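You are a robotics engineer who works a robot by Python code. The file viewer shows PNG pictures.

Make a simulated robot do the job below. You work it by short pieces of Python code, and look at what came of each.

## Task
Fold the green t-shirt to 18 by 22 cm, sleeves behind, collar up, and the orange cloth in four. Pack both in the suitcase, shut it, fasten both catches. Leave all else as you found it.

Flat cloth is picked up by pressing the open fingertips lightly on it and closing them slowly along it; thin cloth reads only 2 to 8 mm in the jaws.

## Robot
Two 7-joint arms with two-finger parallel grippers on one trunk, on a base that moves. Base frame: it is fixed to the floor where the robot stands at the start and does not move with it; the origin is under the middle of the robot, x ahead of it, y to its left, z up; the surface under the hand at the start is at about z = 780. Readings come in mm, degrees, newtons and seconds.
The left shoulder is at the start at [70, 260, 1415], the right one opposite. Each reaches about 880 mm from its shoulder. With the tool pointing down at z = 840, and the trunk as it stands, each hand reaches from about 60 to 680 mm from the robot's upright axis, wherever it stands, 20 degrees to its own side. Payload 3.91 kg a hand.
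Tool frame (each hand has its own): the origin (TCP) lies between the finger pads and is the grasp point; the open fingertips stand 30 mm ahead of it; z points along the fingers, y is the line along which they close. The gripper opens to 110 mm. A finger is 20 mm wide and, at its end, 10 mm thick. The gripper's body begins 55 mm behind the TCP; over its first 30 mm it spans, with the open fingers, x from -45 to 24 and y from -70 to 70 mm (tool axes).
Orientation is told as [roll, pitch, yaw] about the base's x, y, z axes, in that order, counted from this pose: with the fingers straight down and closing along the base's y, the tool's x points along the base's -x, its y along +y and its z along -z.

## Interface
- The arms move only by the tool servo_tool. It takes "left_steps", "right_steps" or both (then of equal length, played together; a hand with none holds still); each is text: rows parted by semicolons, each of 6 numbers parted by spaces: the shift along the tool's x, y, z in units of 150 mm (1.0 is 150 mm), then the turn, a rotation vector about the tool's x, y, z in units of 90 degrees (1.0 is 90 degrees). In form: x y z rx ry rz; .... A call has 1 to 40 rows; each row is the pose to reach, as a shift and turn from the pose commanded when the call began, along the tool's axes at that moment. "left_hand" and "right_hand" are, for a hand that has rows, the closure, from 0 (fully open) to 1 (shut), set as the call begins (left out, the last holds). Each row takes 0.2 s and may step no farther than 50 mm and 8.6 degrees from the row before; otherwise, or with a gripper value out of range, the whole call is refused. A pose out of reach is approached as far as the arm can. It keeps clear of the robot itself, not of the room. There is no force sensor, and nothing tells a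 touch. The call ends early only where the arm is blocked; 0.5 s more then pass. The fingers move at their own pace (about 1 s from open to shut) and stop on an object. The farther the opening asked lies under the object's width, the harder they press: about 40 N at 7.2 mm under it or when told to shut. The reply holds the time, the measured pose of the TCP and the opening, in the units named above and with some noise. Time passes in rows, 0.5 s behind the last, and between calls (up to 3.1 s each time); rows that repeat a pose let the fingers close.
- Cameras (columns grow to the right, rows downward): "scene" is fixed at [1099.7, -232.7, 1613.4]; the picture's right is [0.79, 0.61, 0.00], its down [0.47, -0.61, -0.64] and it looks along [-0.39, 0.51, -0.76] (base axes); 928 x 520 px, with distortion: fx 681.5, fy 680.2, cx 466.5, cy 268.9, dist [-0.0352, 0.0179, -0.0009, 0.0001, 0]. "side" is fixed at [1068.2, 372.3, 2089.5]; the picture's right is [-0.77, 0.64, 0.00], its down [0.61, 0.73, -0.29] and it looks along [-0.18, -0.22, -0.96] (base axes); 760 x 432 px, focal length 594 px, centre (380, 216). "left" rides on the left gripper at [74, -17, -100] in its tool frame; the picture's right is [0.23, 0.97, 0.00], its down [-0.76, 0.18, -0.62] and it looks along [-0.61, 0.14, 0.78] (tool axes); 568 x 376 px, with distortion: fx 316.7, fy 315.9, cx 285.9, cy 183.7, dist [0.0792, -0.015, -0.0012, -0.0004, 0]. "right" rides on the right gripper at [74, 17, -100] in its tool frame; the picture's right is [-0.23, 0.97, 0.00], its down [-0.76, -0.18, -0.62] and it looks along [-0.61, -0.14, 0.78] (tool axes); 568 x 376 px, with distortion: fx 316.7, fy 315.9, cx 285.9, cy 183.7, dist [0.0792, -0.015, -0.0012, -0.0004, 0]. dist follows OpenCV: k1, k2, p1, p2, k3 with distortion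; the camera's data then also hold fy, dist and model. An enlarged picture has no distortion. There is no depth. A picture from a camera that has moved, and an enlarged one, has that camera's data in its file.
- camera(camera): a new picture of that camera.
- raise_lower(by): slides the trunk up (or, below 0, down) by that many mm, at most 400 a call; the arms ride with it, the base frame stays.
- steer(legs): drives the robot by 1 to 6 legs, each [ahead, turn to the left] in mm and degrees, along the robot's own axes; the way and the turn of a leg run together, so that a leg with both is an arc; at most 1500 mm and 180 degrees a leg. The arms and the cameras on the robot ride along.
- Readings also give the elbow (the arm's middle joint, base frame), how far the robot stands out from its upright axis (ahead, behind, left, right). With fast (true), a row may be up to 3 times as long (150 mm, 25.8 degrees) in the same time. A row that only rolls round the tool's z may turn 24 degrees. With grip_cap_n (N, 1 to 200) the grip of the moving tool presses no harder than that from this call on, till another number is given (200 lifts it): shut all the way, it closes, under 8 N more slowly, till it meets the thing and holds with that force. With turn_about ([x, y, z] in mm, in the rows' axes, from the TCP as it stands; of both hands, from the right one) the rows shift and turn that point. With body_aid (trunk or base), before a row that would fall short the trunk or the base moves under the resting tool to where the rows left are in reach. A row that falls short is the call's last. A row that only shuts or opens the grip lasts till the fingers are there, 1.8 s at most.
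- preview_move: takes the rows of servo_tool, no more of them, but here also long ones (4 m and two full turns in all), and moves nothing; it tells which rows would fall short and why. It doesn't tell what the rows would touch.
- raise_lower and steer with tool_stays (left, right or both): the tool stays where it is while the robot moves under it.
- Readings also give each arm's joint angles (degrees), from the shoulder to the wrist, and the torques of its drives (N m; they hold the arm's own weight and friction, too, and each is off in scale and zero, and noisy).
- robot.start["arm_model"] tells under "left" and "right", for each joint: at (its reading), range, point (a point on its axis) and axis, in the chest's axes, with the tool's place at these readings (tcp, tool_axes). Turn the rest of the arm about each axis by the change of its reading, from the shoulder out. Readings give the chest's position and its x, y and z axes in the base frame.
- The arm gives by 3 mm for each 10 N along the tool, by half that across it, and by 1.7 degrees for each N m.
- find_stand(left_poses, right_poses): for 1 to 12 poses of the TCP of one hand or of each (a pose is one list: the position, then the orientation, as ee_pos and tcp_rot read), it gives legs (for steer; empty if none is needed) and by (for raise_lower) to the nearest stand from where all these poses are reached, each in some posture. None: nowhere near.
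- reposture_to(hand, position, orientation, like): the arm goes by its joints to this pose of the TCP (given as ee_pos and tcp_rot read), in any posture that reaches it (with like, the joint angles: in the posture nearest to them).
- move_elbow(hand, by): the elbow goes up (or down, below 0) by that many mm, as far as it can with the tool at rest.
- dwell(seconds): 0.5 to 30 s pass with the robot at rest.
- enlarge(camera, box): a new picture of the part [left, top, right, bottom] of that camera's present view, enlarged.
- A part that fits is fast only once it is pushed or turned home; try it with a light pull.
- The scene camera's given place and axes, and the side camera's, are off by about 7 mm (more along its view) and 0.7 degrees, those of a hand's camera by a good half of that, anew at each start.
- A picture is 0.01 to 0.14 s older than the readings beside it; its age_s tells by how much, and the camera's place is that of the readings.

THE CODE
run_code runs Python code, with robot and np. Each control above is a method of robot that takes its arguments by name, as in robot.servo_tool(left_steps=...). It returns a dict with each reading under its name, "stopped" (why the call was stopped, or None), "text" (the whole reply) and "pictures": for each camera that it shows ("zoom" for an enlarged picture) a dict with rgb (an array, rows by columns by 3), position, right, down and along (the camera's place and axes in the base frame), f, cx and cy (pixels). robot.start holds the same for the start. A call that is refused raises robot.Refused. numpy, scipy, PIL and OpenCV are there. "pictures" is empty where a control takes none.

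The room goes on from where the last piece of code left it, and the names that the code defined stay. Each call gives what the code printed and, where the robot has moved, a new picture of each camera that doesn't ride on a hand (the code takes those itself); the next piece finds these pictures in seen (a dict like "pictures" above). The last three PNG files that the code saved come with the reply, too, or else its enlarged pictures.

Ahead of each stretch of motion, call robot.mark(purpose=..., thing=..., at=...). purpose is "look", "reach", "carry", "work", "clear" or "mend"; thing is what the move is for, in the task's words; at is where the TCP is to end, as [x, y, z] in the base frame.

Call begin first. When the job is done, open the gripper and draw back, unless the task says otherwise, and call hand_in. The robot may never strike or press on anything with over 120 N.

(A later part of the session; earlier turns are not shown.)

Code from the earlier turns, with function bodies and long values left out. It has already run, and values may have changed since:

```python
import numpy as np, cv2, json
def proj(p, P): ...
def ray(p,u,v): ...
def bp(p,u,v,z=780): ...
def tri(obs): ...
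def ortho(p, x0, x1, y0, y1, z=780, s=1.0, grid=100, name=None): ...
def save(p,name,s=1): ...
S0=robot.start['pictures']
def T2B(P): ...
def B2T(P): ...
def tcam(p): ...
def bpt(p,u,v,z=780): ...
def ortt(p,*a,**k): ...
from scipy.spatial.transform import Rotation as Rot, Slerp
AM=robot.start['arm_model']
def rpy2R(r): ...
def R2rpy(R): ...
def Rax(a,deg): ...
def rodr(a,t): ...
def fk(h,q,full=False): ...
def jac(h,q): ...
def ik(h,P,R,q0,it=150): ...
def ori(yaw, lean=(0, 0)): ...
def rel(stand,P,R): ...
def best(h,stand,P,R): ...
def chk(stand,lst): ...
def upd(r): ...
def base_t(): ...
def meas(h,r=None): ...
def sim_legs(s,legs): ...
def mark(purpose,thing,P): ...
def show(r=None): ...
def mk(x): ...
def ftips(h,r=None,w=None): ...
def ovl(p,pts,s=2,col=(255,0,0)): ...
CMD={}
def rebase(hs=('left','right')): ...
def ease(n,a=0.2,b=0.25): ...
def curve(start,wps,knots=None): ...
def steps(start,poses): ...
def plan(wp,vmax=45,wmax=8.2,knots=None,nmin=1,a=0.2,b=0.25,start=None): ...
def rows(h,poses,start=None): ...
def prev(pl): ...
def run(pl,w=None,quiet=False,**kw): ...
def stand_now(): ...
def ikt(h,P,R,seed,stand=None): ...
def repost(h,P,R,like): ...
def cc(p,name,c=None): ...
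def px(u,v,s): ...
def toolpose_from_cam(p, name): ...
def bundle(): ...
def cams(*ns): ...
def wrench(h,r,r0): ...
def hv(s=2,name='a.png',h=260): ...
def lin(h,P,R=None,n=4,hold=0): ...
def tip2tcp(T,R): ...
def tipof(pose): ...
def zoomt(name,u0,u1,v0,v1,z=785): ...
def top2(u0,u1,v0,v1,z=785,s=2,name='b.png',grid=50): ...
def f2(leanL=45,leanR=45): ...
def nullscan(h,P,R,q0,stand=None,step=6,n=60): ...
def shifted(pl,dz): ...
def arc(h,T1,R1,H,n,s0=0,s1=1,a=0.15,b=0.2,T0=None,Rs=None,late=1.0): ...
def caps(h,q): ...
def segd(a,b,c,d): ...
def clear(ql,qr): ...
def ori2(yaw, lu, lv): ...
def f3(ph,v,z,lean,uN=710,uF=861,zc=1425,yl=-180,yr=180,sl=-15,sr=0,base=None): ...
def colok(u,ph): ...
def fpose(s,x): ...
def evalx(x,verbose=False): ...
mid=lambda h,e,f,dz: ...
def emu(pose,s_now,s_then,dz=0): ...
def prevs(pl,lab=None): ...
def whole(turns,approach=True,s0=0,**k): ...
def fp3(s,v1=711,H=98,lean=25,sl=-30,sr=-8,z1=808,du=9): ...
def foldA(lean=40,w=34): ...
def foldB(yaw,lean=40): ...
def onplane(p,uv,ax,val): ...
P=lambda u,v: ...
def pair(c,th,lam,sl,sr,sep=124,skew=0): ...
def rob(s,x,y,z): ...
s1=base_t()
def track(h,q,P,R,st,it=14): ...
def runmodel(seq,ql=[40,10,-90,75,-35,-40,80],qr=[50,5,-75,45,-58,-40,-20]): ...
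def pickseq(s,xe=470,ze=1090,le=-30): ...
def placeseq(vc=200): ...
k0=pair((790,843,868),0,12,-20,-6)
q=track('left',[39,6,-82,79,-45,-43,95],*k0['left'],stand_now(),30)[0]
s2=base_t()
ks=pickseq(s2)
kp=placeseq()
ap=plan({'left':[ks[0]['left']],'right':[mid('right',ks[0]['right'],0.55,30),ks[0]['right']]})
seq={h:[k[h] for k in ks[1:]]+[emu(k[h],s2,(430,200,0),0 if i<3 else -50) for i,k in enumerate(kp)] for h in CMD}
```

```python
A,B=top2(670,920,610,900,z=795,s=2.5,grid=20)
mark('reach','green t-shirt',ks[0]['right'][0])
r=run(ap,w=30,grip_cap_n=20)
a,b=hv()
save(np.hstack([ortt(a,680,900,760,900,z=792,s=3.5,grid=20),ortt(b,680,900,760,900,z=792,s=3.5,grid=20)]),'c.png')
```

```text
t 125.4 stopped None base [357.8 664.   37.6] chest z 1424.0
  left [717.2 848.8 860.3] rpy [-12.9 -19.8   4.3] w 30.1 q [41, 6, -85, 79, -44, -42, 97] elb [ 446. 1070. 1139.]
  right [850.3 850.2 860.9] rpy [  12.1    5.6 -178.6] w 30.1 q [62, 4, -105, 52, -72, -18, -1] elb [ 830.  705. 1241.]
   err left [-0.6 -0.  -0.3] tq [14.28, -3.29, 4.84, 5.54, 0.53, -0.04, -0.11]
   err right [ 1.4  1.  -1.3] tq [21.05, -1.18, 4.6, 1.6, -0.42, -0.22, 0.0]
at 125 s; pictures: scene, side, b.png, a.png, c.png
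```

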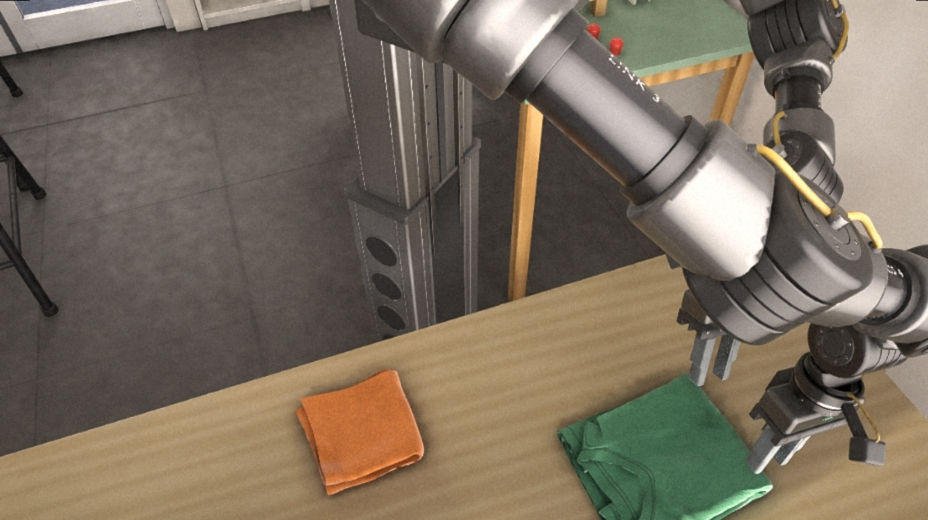

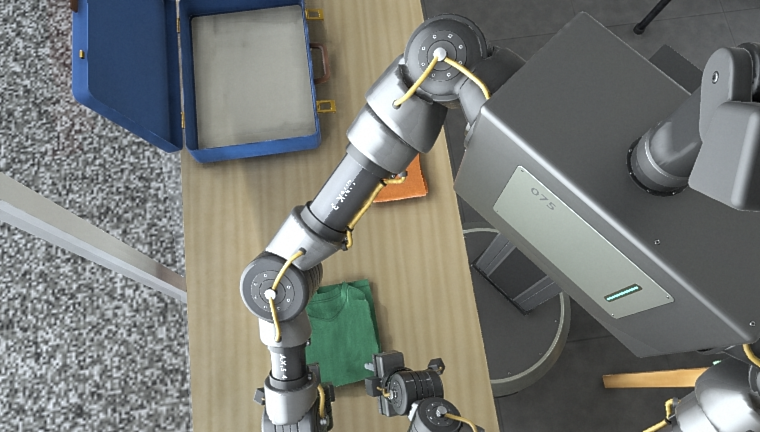

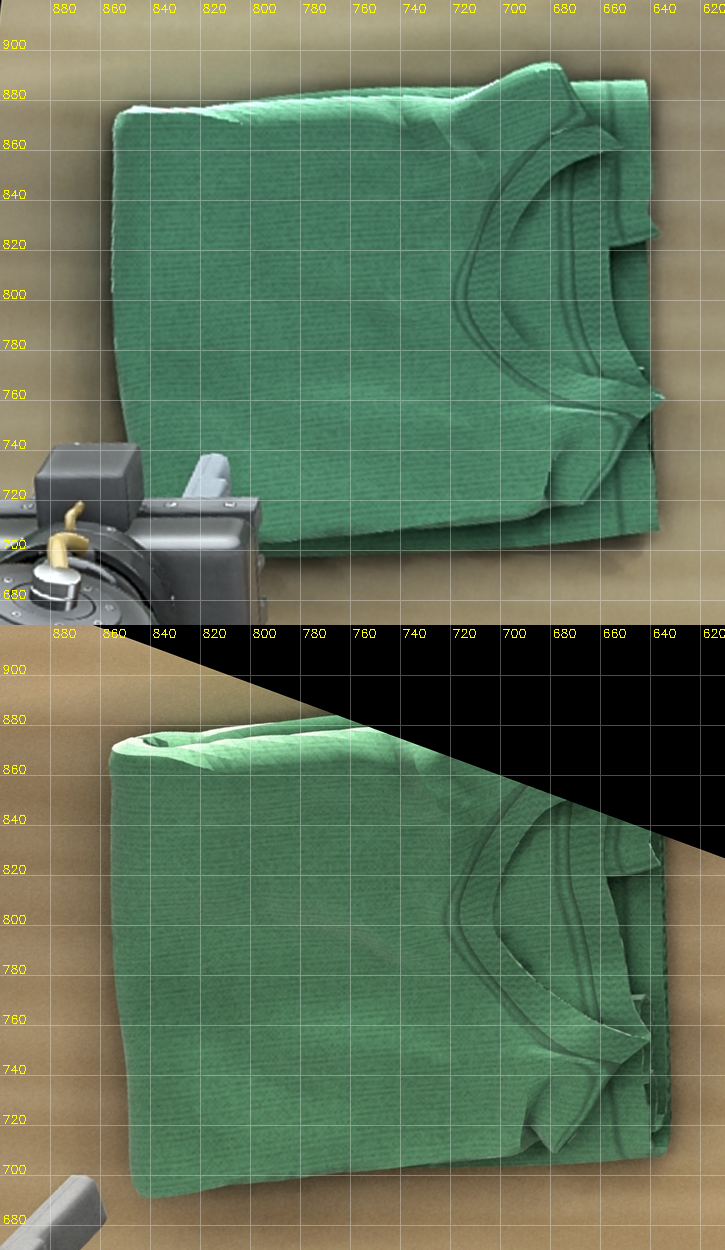

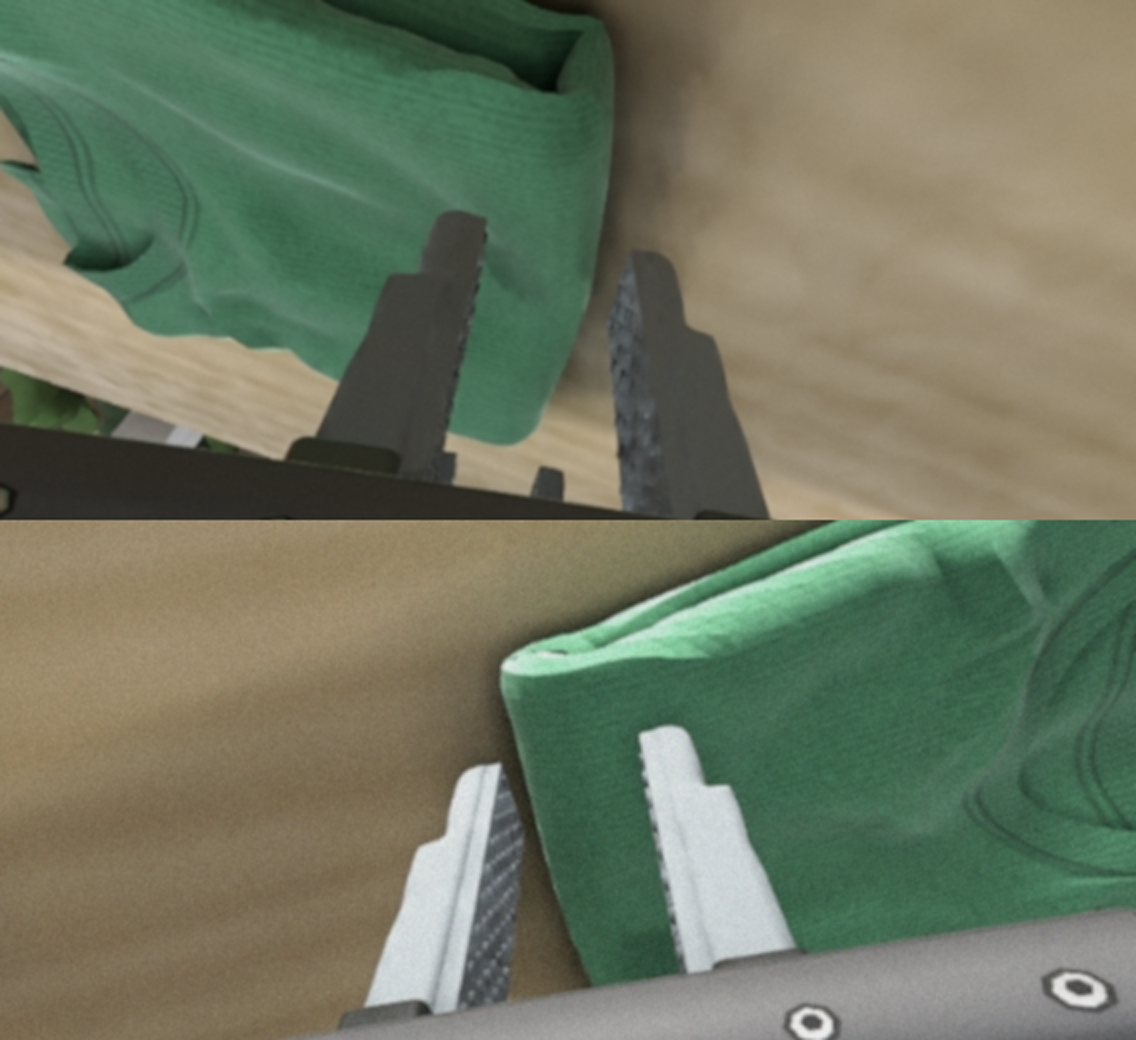

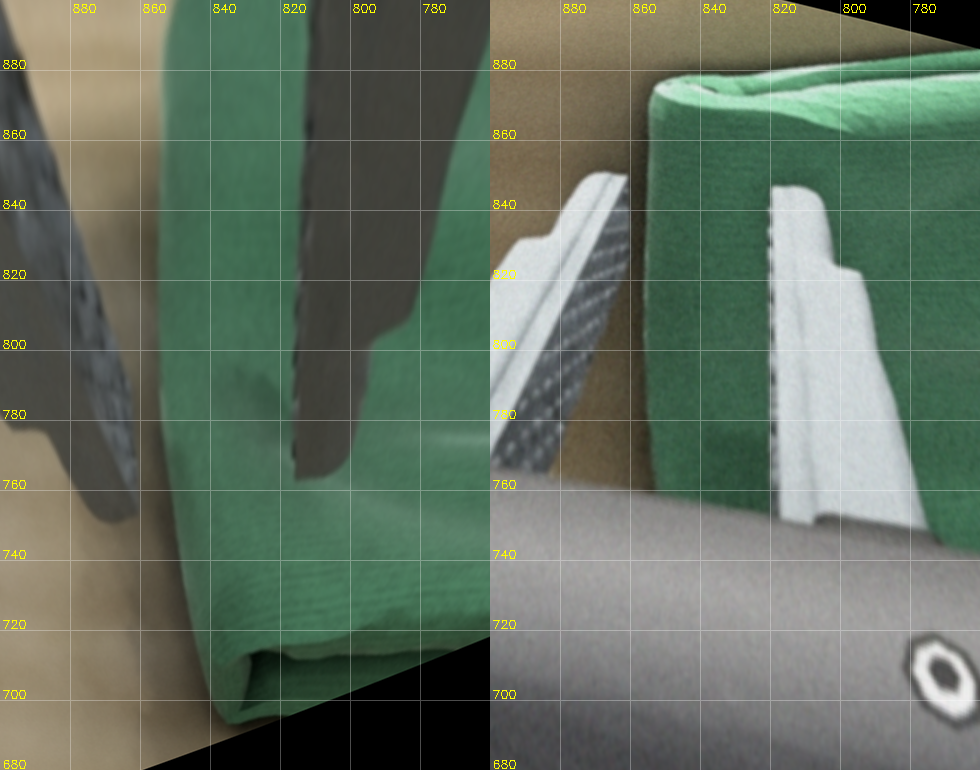

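```python
gl=tip2tcp((729,834,788.5),ori2(0,-20,12)); gr=tip2tcp((850,843.5,786),ori2(180,-6,12))
mark('reach','green t-shirt',gl[0])
pl=plan({'left':[(gl[0]+[0,1,24],gl[1]),gl],'right':[(gr[0]+[0,1,24],gr[1]),gr]},vmax=13,a=0,b=0.5)
print(prevs(pl))
r=run(pl,w=33)
a,b=hv()
zs=cc(robot.enlarge(camera='scene',box=[660,350,820,520])['pictures']['zoom'],'scene'); save(zs,'b.png',1.3)
```

```text
ok
t 126.9 stopped None base [357.8 664.   37.6] chest z 1424.6
  left [718.1 839.  817.1] rpy [-12.9 -19.8   4.5] w 33.1 q [39, 3, -90, 70, -35, -37, 91] elb [ 448. 1048. 1130.]
  right [848.5 851.1 815.7] rpy [  12.1    5.7 -178.6] w 33.0 q [58, -2, -109, 37, -65, -15, -9] elb [ 793.  721. 1214.]
   err left [-0.6 -0.8  1. ] tq [12.66, -2.58, 4.42, 5.8, 0.71, 0.12, -0.15]
   err right [1.7 1.4 0.5] tq [18.7, -2.53, 3.37, 1.94, -0.04, 0.09, -0.09]
at 127 s; pictures: scene, side, a.png, b.png
```

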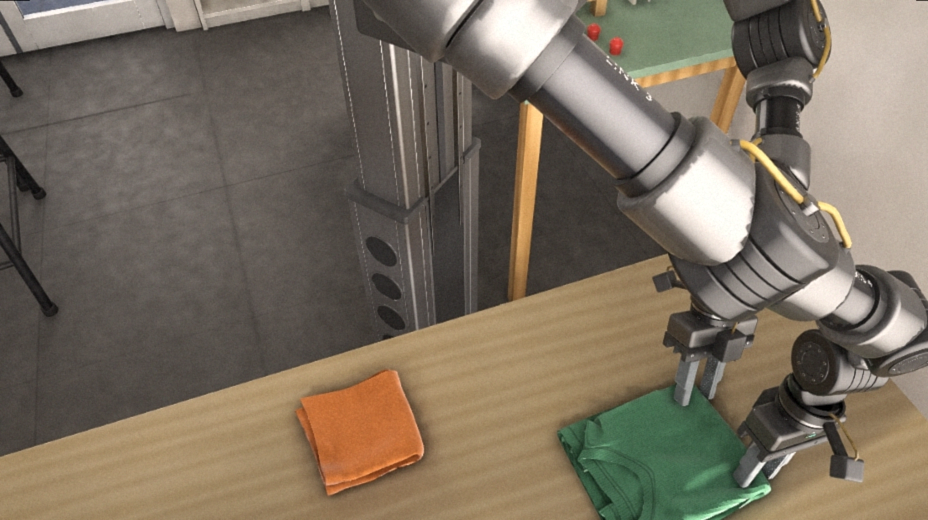

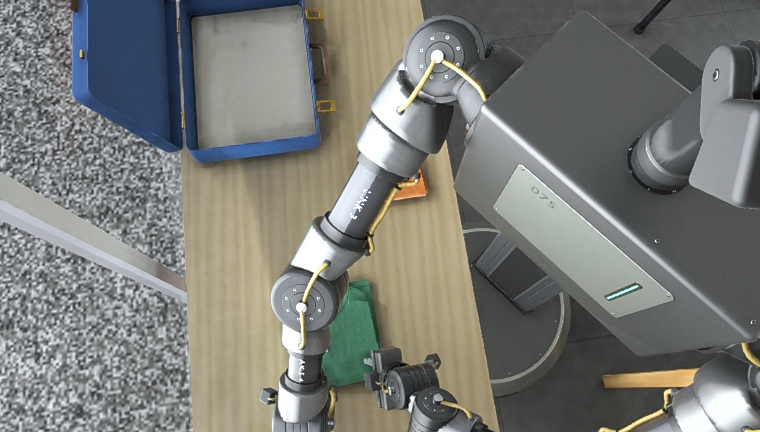

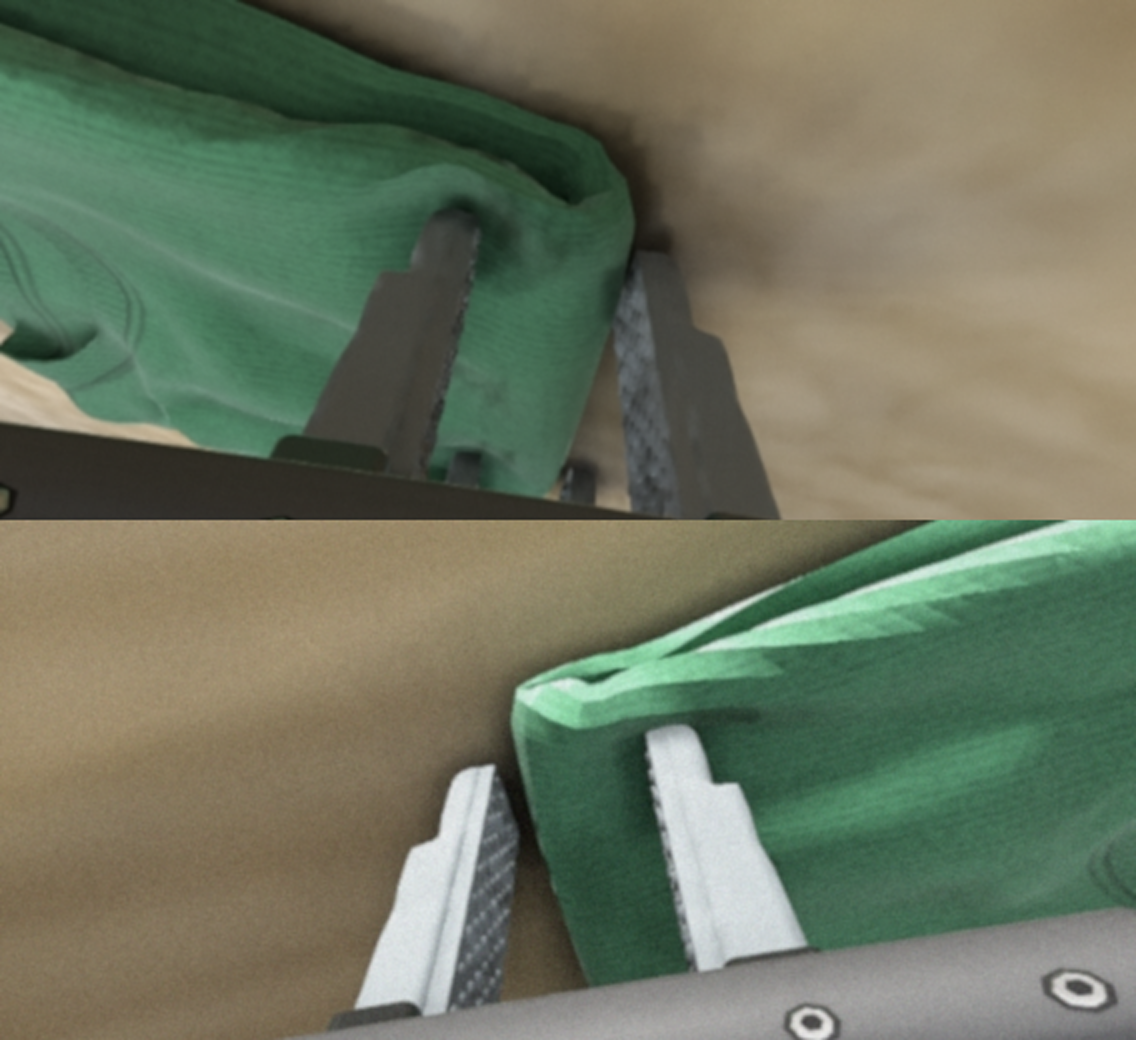

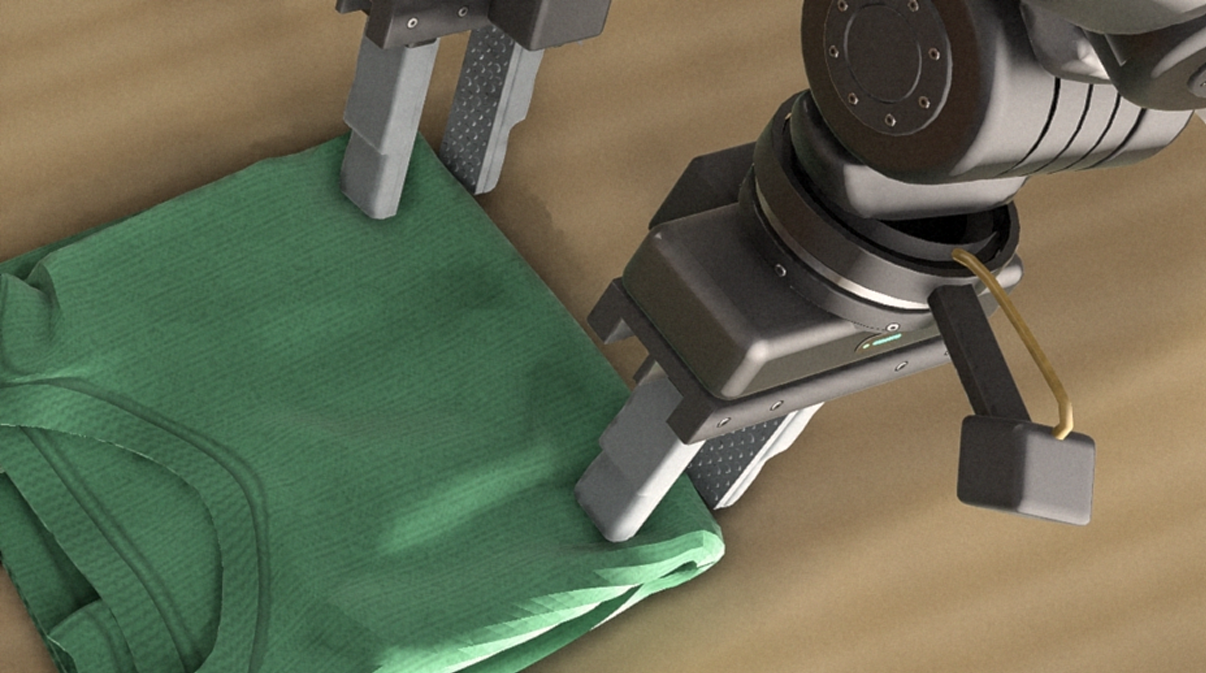

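```python
mark('work','green t-shirt',gl[0])
r=run({h:[CMD[h]]*2 for h in CMD},w=0,grip_cap_n=7.5)
a,b=hv()
zs=cc(robot.enlarge(camera='scene',box=[660,350,820,520])['pictures']['zoom'],'scene'); save(zs,'b.png',1.3)
```

```text
t 130.1 stopped None base [357.8 664.   37.6] chest z 1424.5
  left [717.9 839.4 818.2] rpy [-13.2 -19.9   4.8] w 10.7 q [39, 3, -89, 70, -35, -37, 91] elb [ 447. 1048. 1130.]
  right [847.8 851.  816.2] rpy [  12.1    5.9 -178.6] w 13.7 q [58, -1, -108, 38, -65, -15, -9] elb [ 794.  720. 1214.]
   err left [-0.9 -0.5  2.1] tq [12.45, -2.51, 3.37, 3.79, 0.35, -0.2, -0.14]
   err right [0.9 1.3 1. ] tq [18.21, -2.24, 3.15, 0.93, 0.03, -0.05, -0.02]
at 130 s; pictures: scene, side, a.png, b.png
```

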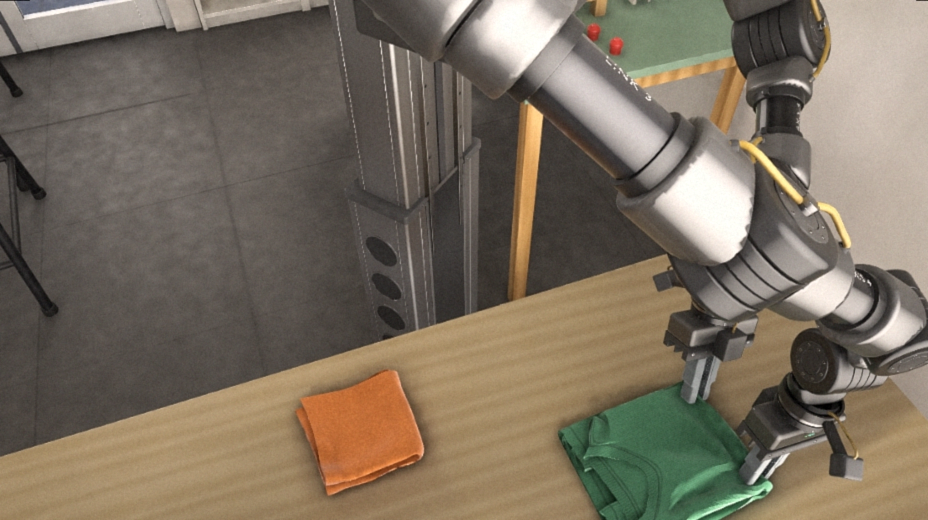

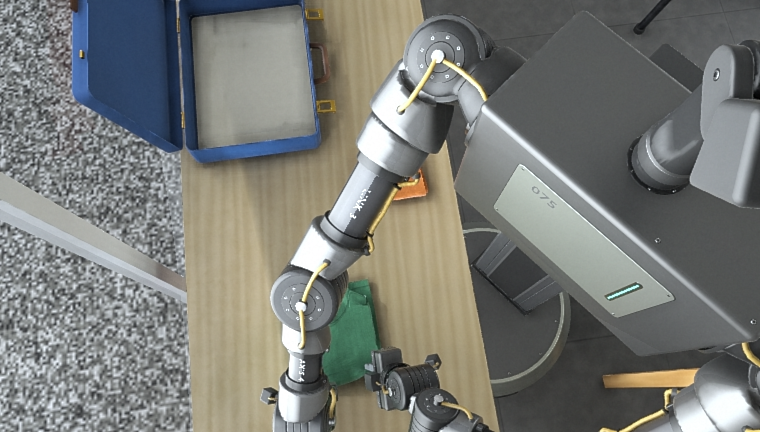

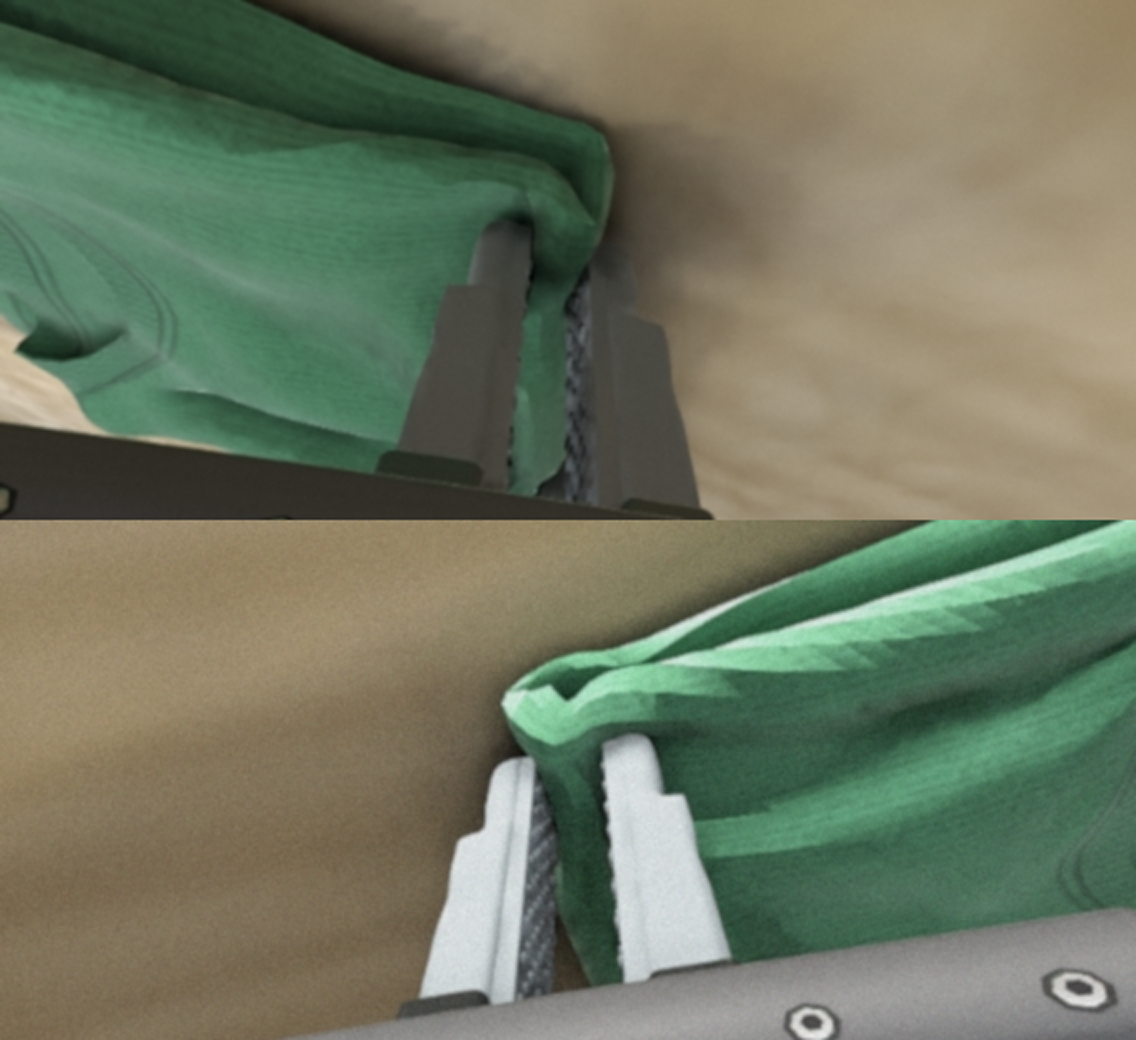

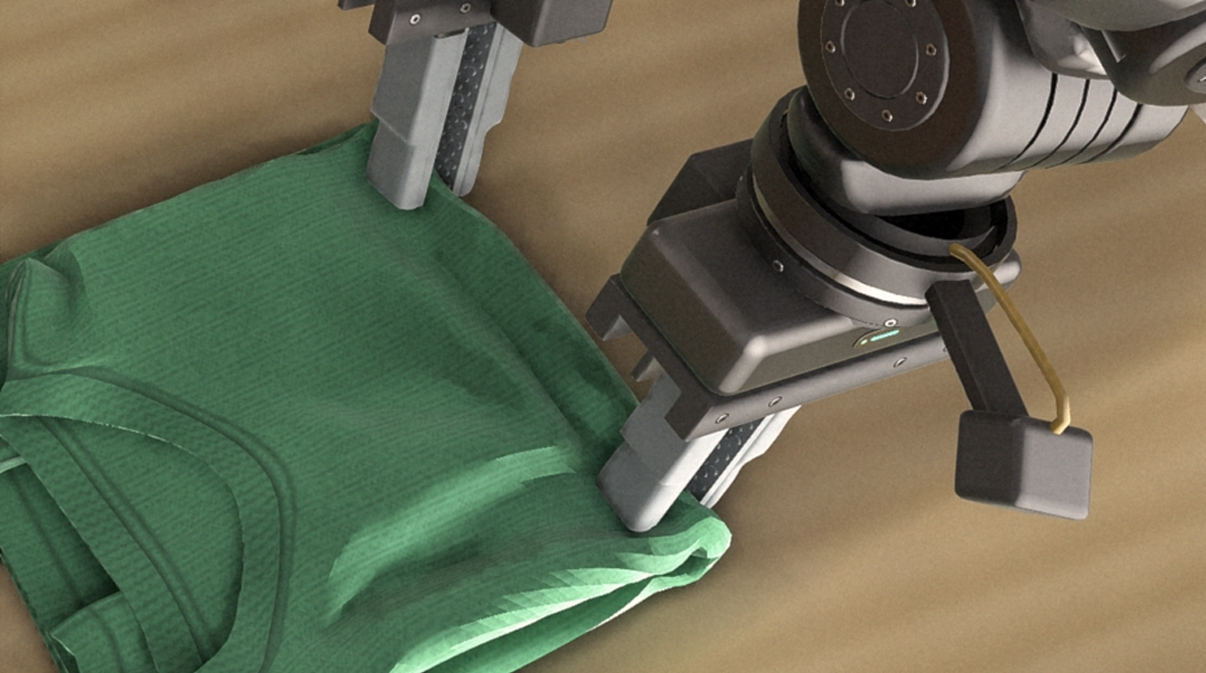

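```python
r=run({h:[CMD[h]] for h in CMD},w=0,grip_cap_n=22)
SEP=122; SK=9.5
def pairk(c,th,lam,sl,sr): return pair(c,th,lam,sl,sr,SEP,SK)
s2=base_t(); c0=np.array([789.5,839,788.]); ce=rob(s2,470,0,1090); the=s2[2]-90
KEYS=[(c0+[-5,-6,60],-1,8,-21,-6),(c0*0.7+ce*0.3+[0,-8,55],the*0.2,0,-22,-2),
      (c0*0.45+ce*0.55+[0,-8,50],the*0.48,-10,-20,4),(c0*0.2+ce*0.8+[0,0,25],the*0.78,-20,-18,10),(ce,the,-30,-15,15)]
ks=[pairk(*k) for k in KEYS]
full=plan({h:[k[h] for k in ks] for h in CMD},vmax=24,knots=[0,0.17,0.42,0.65,0.84,1],a=0.25)
print(len(full['left']),prevs(full),[round(tipof(p)[2]) for p in full['left']])
n1=next(i for i,p in enumerate(full['left']) if tipof(p)[2]>880)+1
mark('carry','green t-shirt',full['left'][-1][0])
r=run({h:full[h][:n1] for h in full})
a,b=hv()
zs=cc(robot.enlarge(camera='scene',box=[540,300,820,520])['pictures']['zoom'],'scene'); save(zs,'b.png',1.3)
```

```text
t 131.3 stopped None base [357.8 664.   37.6] chest z 1424.5
  left [717.6 839.7 818.4] rpy [-13.2 -19.7   4.8] w 6.8 q [39, 3, -89, 70, -36, -37, 91] elb [ 447. 1048. 1130.]
  right [847.4 851.1 817.9] rpy [  12.5    5.7 -178.4] w 7.9 q [58, -2, -108, 37, -66, -15, -9] elb [ 793.  722. 1215.]
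   err left [-1.1 -0.2  2.3] tq [11.22, -2.27, 2.68, 4.22, 0.21, -0.12, -0.21]
   err right [0.5 1.4 2.7] tq [17.53, -2.01, 2.97, 0.97, 0.47, 0.0, -0.01]
21 ok [796, 806, 819, 835, 853, 874, 894, 914, 934, 952, 971, 988, 1005, 1022, 1037, 1052, 1064, 1074, 1082, 1087, 1090]
t 133.1 stopped None base [357.8 664.   37.6] chest z 1423.0
  left [705.2 849.6 922.5] rpy [ -4.2 -22.1  -4. ] w 6.5 q [44, 6, -82, 92, -62, -53, 108] elb [ 461. 1079. 1155.]
  right [838.3 850.  923.6] rpy [  3.9   4.2 174.4] w 6.1 q [69, 13, -104, 77, -72, -19, 18] elb [ 880.  663. 1282.]
   err left [-0.9  0.2  0.6] tq [14.3, -2.58, 5.07, 5.07, 0.54, -0.23, -0.13]
   err right [ 0.9  1.  -0.6] tq [20.55, -0.54, 6.65, 1.56, -0.26, -0.12, -0.12]
at 134 s; pictures: scene, side, a.png, b.png
```

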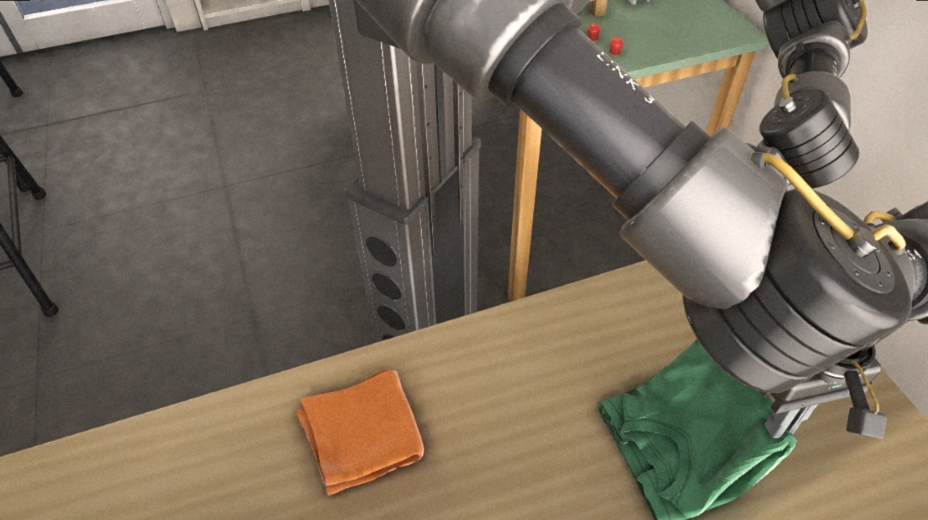

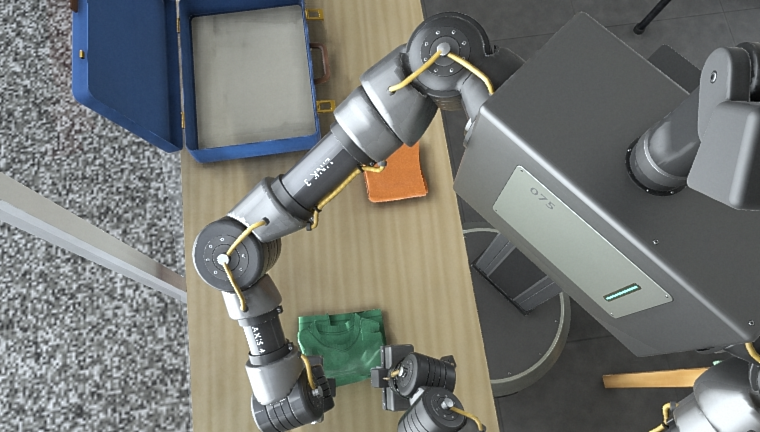

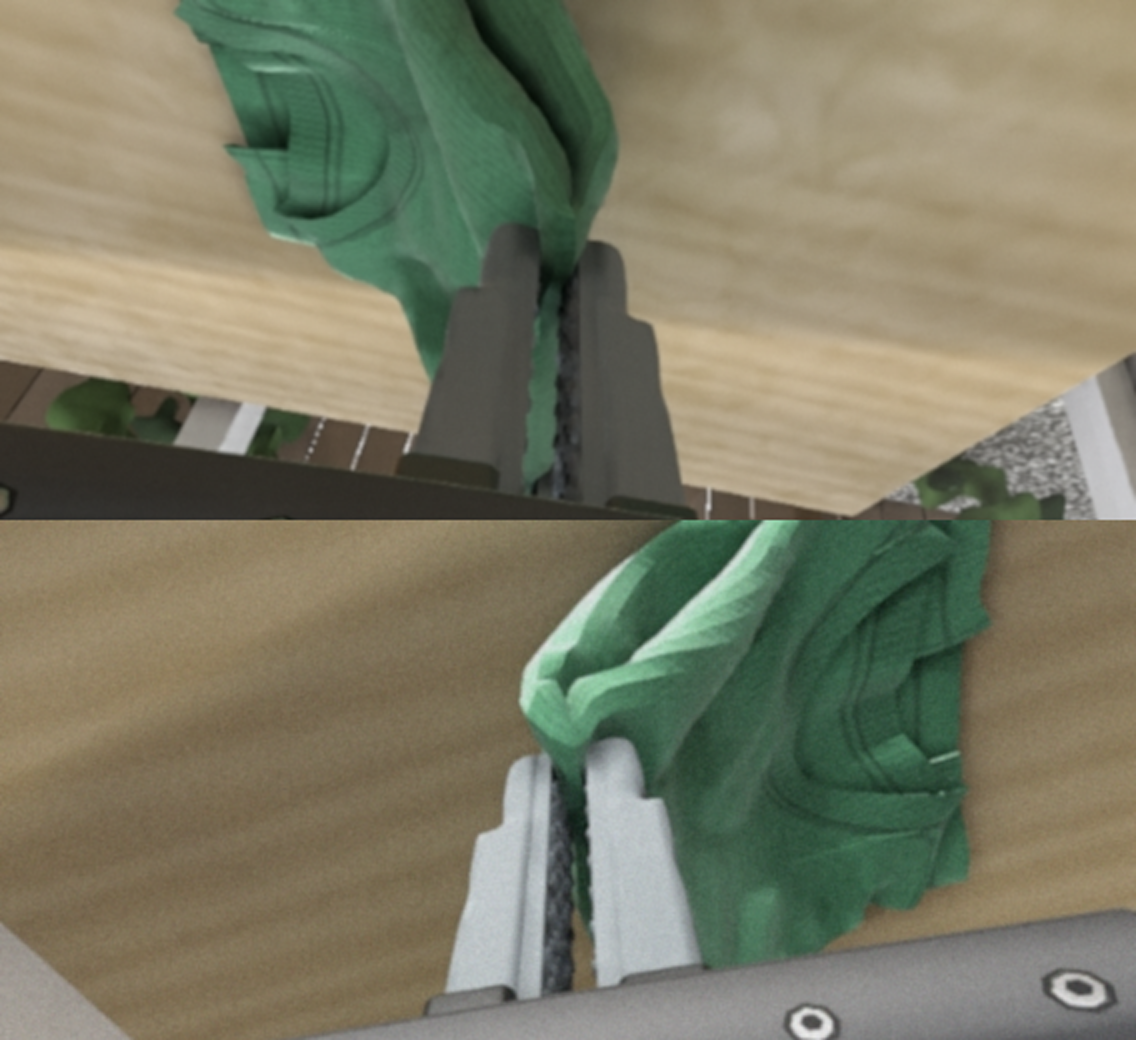

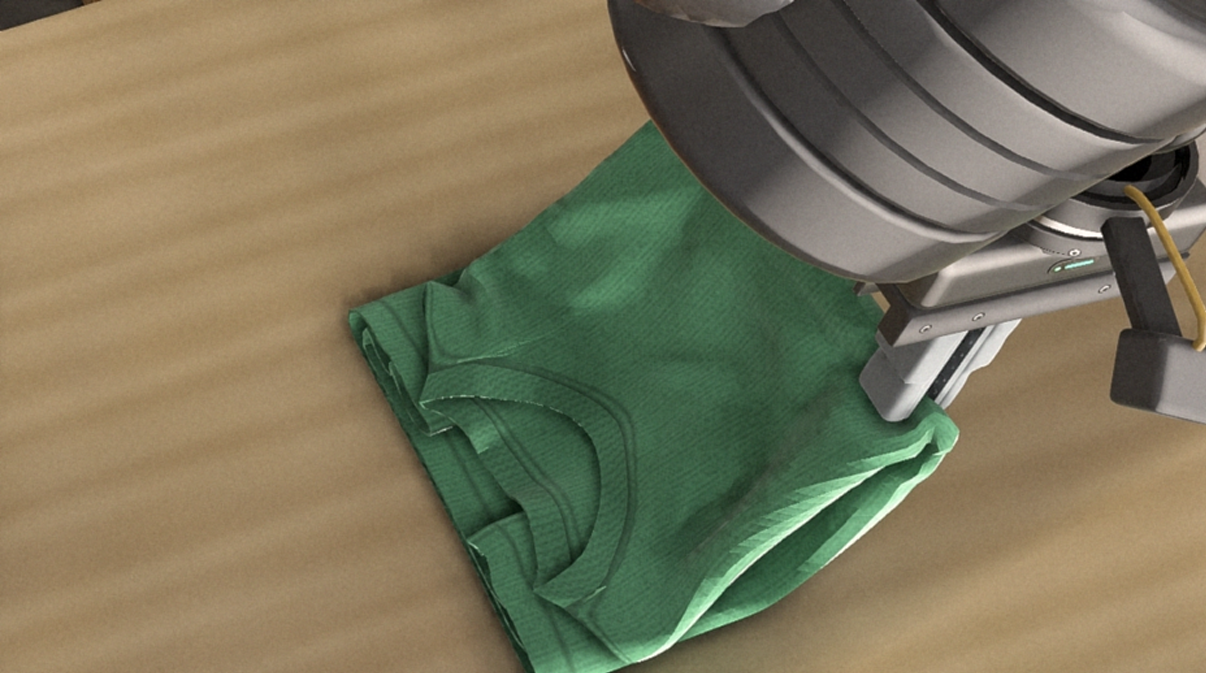

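```python
rest={h:full[h][n1:] for h in full}
print(prevs(rest))
r=run(rest)
a,b=hv(h=300)
zs=cc(robot.enlarge(camera='scene',box=[500,150,928,520])['pictures']['zoom'],'scene'); save(zs,'b.png',1.3)
```

```text
ok
t 136.8 stopped None base [357.8 664.   37.6] chest z 1423.8
  left [ 671.1  994.1 1114.6] rpy [ 31.  -13.  -59.9] w 6.1 q [91, 16, -110, 129, -68, -45, 105] elb [ 503. 1196. 1420.]
  right [ 765.5  892.5 1113.6] rpy [-30.8 -13.2 135.1] w 5.8 q [88, 18, -105, 126, -70, -44, 99] elb [ 914.  654. 1401.]
   err left [-1.9  0.6 -0.5] tq [16.83, 1.89, 6.41, 1.33, 0.0, -0.48, -0.21]
   err right [ 1.1  2.1 -1.5] tq [19.57, -0.15, 7.0, 1.37, 0.06, -0.69, -0.04]
at 137 s; pictures: scene, side, a.png, b.png
```

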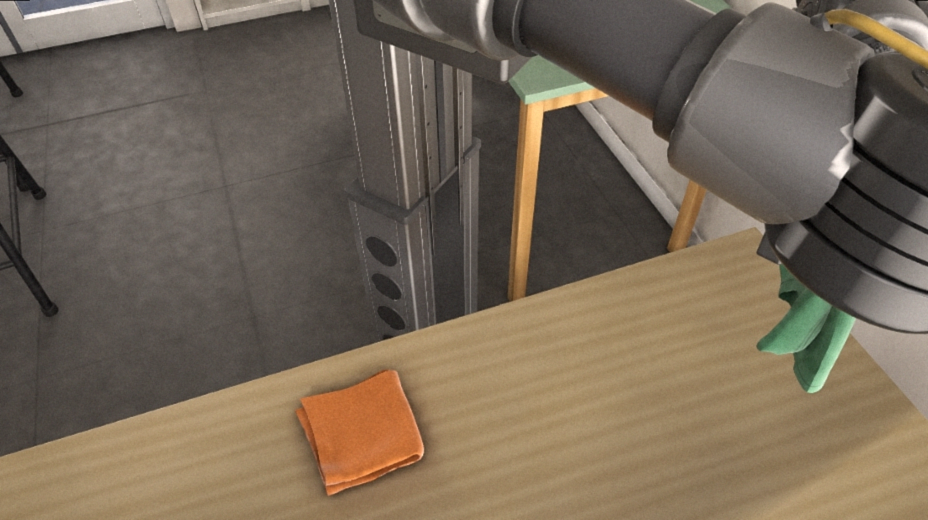

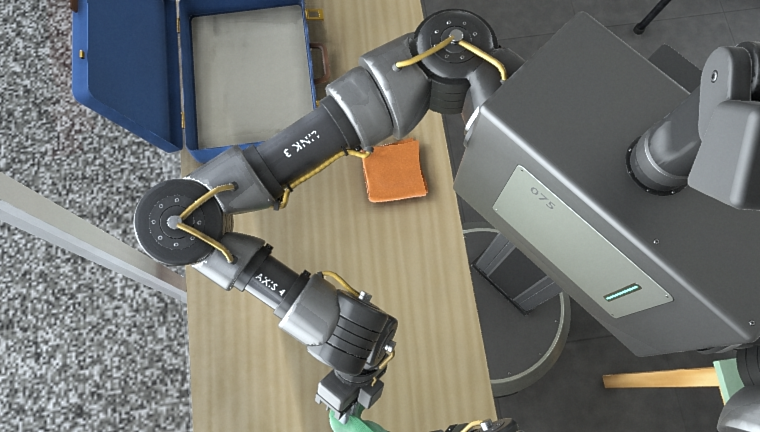

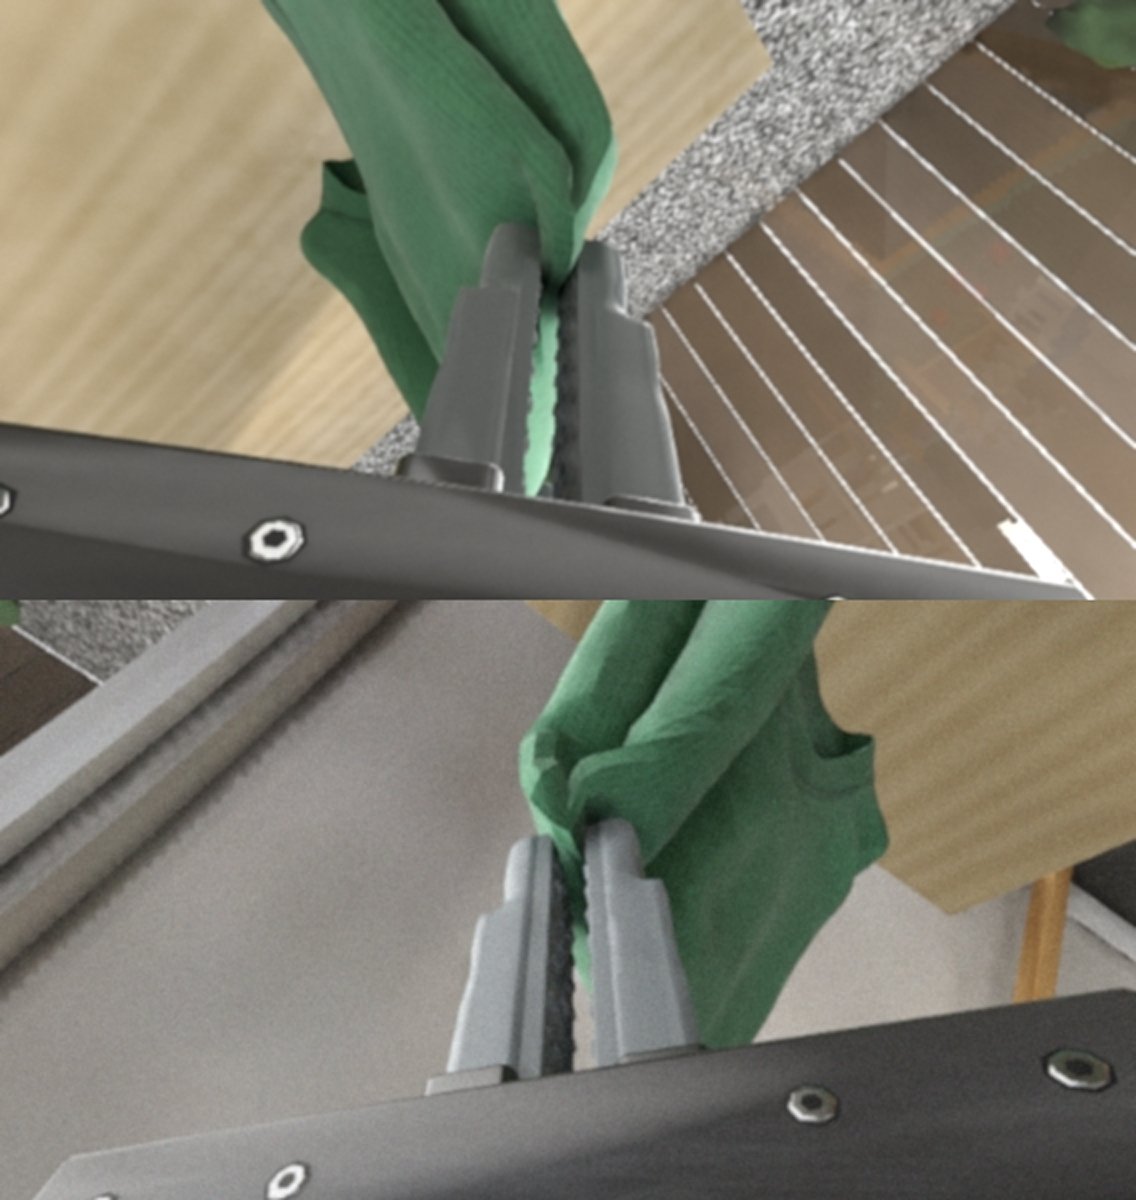

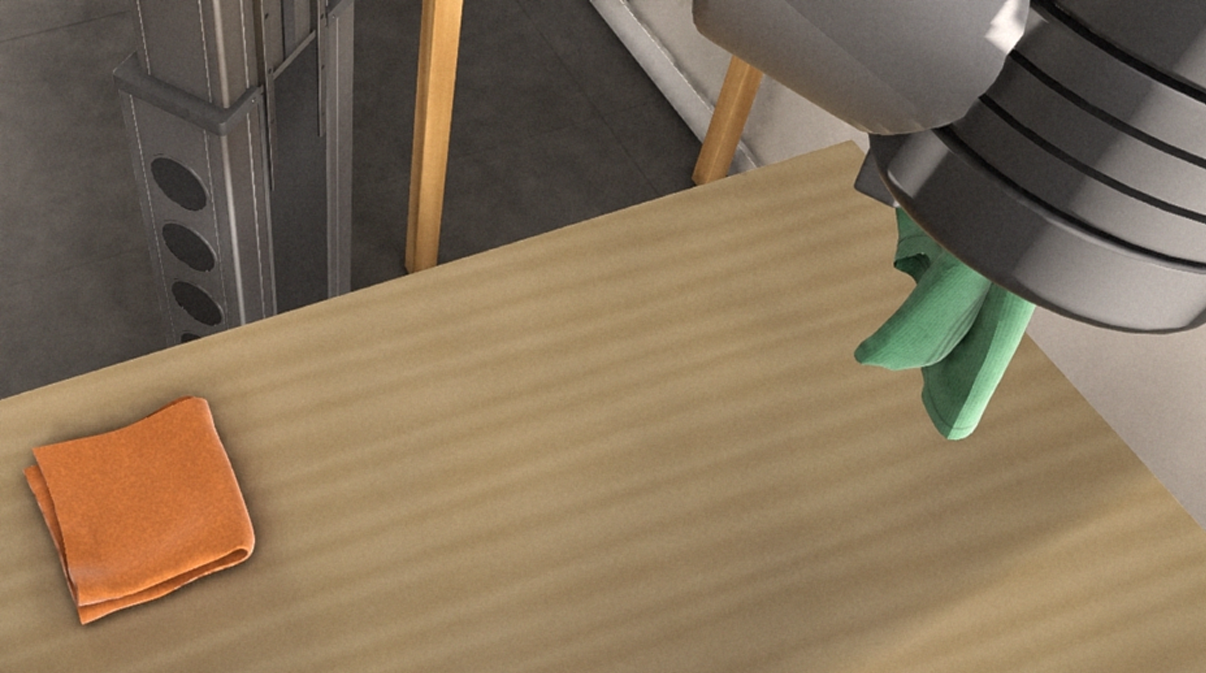

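```python
s2=base_t(); Rr=Rax([0,0,1],s2[2])
def inrob(P): return (Rr.T@(np.array(P)-[s2[0],s2[1],0])).round()
for nm,uv in(('hem',(950,440)),('collar',(856,358))):
    print(nm,[inrob(bpt(zs,*px(*uv,1.3),z)) for z in(840,860,880,900,920)])
print([inrob(tipof(meas(h))) for h in CMD])
save(np.vstack([a['rgb'],b['rgb']]),'a.png',1.5)
```

```text
hem [array([520., -39., 840.]), array([516., -54., 860.]), array([512., -70., 880.]), array([509., -86., 900.]), array([ 505., -102.,  920.])]
collar [array([441.,  -5., 840.]), array([440., -21., 860.]), array([438., -38., 880.]), array([437., -55., 900.]), array([435., -71., 920.])]
[array([ 464.,   63., 1090.]), array([ 477.,  -60., 1089.])]
at 137 s; pictures: a.png
```

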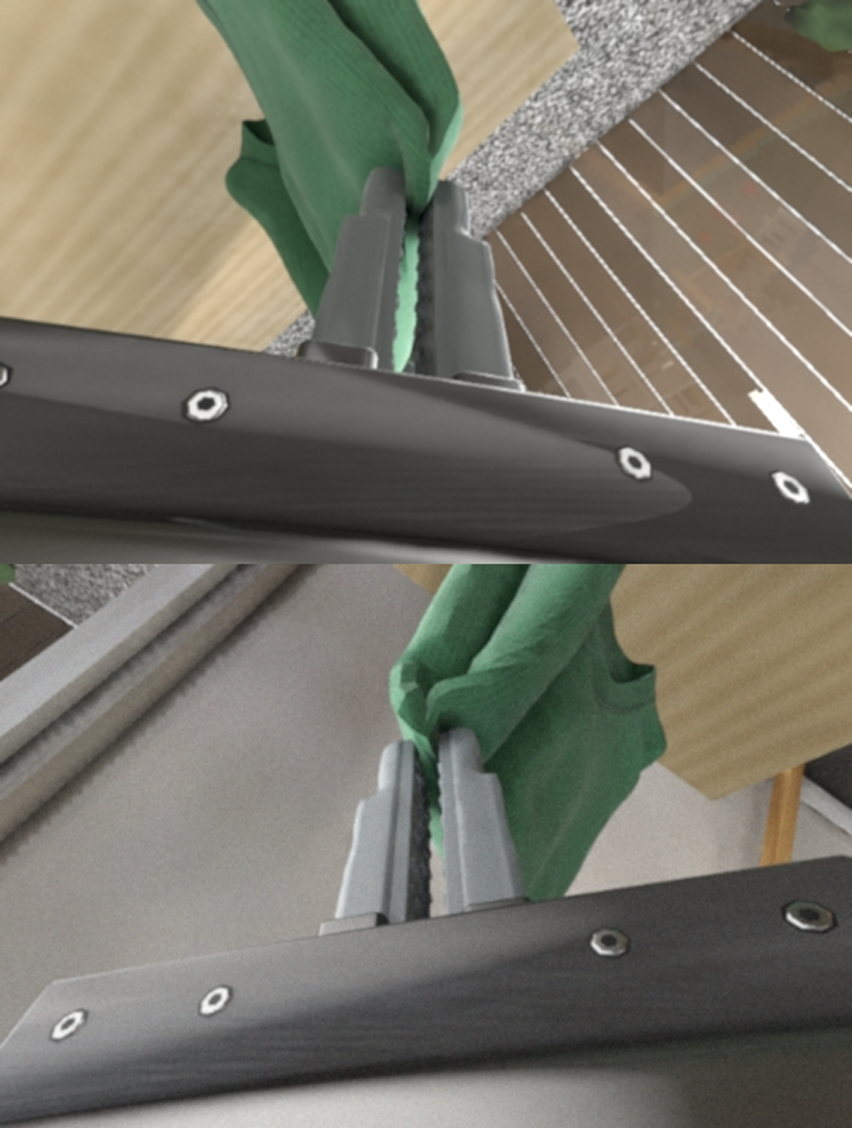

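```python
import inspect
print(stand_now())
p=robot.camera(camera='side')['pictures']['side']
q=robot.camera(camera='scene')['pictures']['scene']
from PIL import Image
Image.fromarray(p['rgb']).resize((1520,864)).save('a.png')
Image.fromarray(q['rgb']).resize((1392,780)).save('b.png')
```

```text
(np.float64(357.8010722202039), np.float64(664.0020577664443), np.float64(37.6), 1423.8)
at 137 s; pictures: a.png, b.png
```

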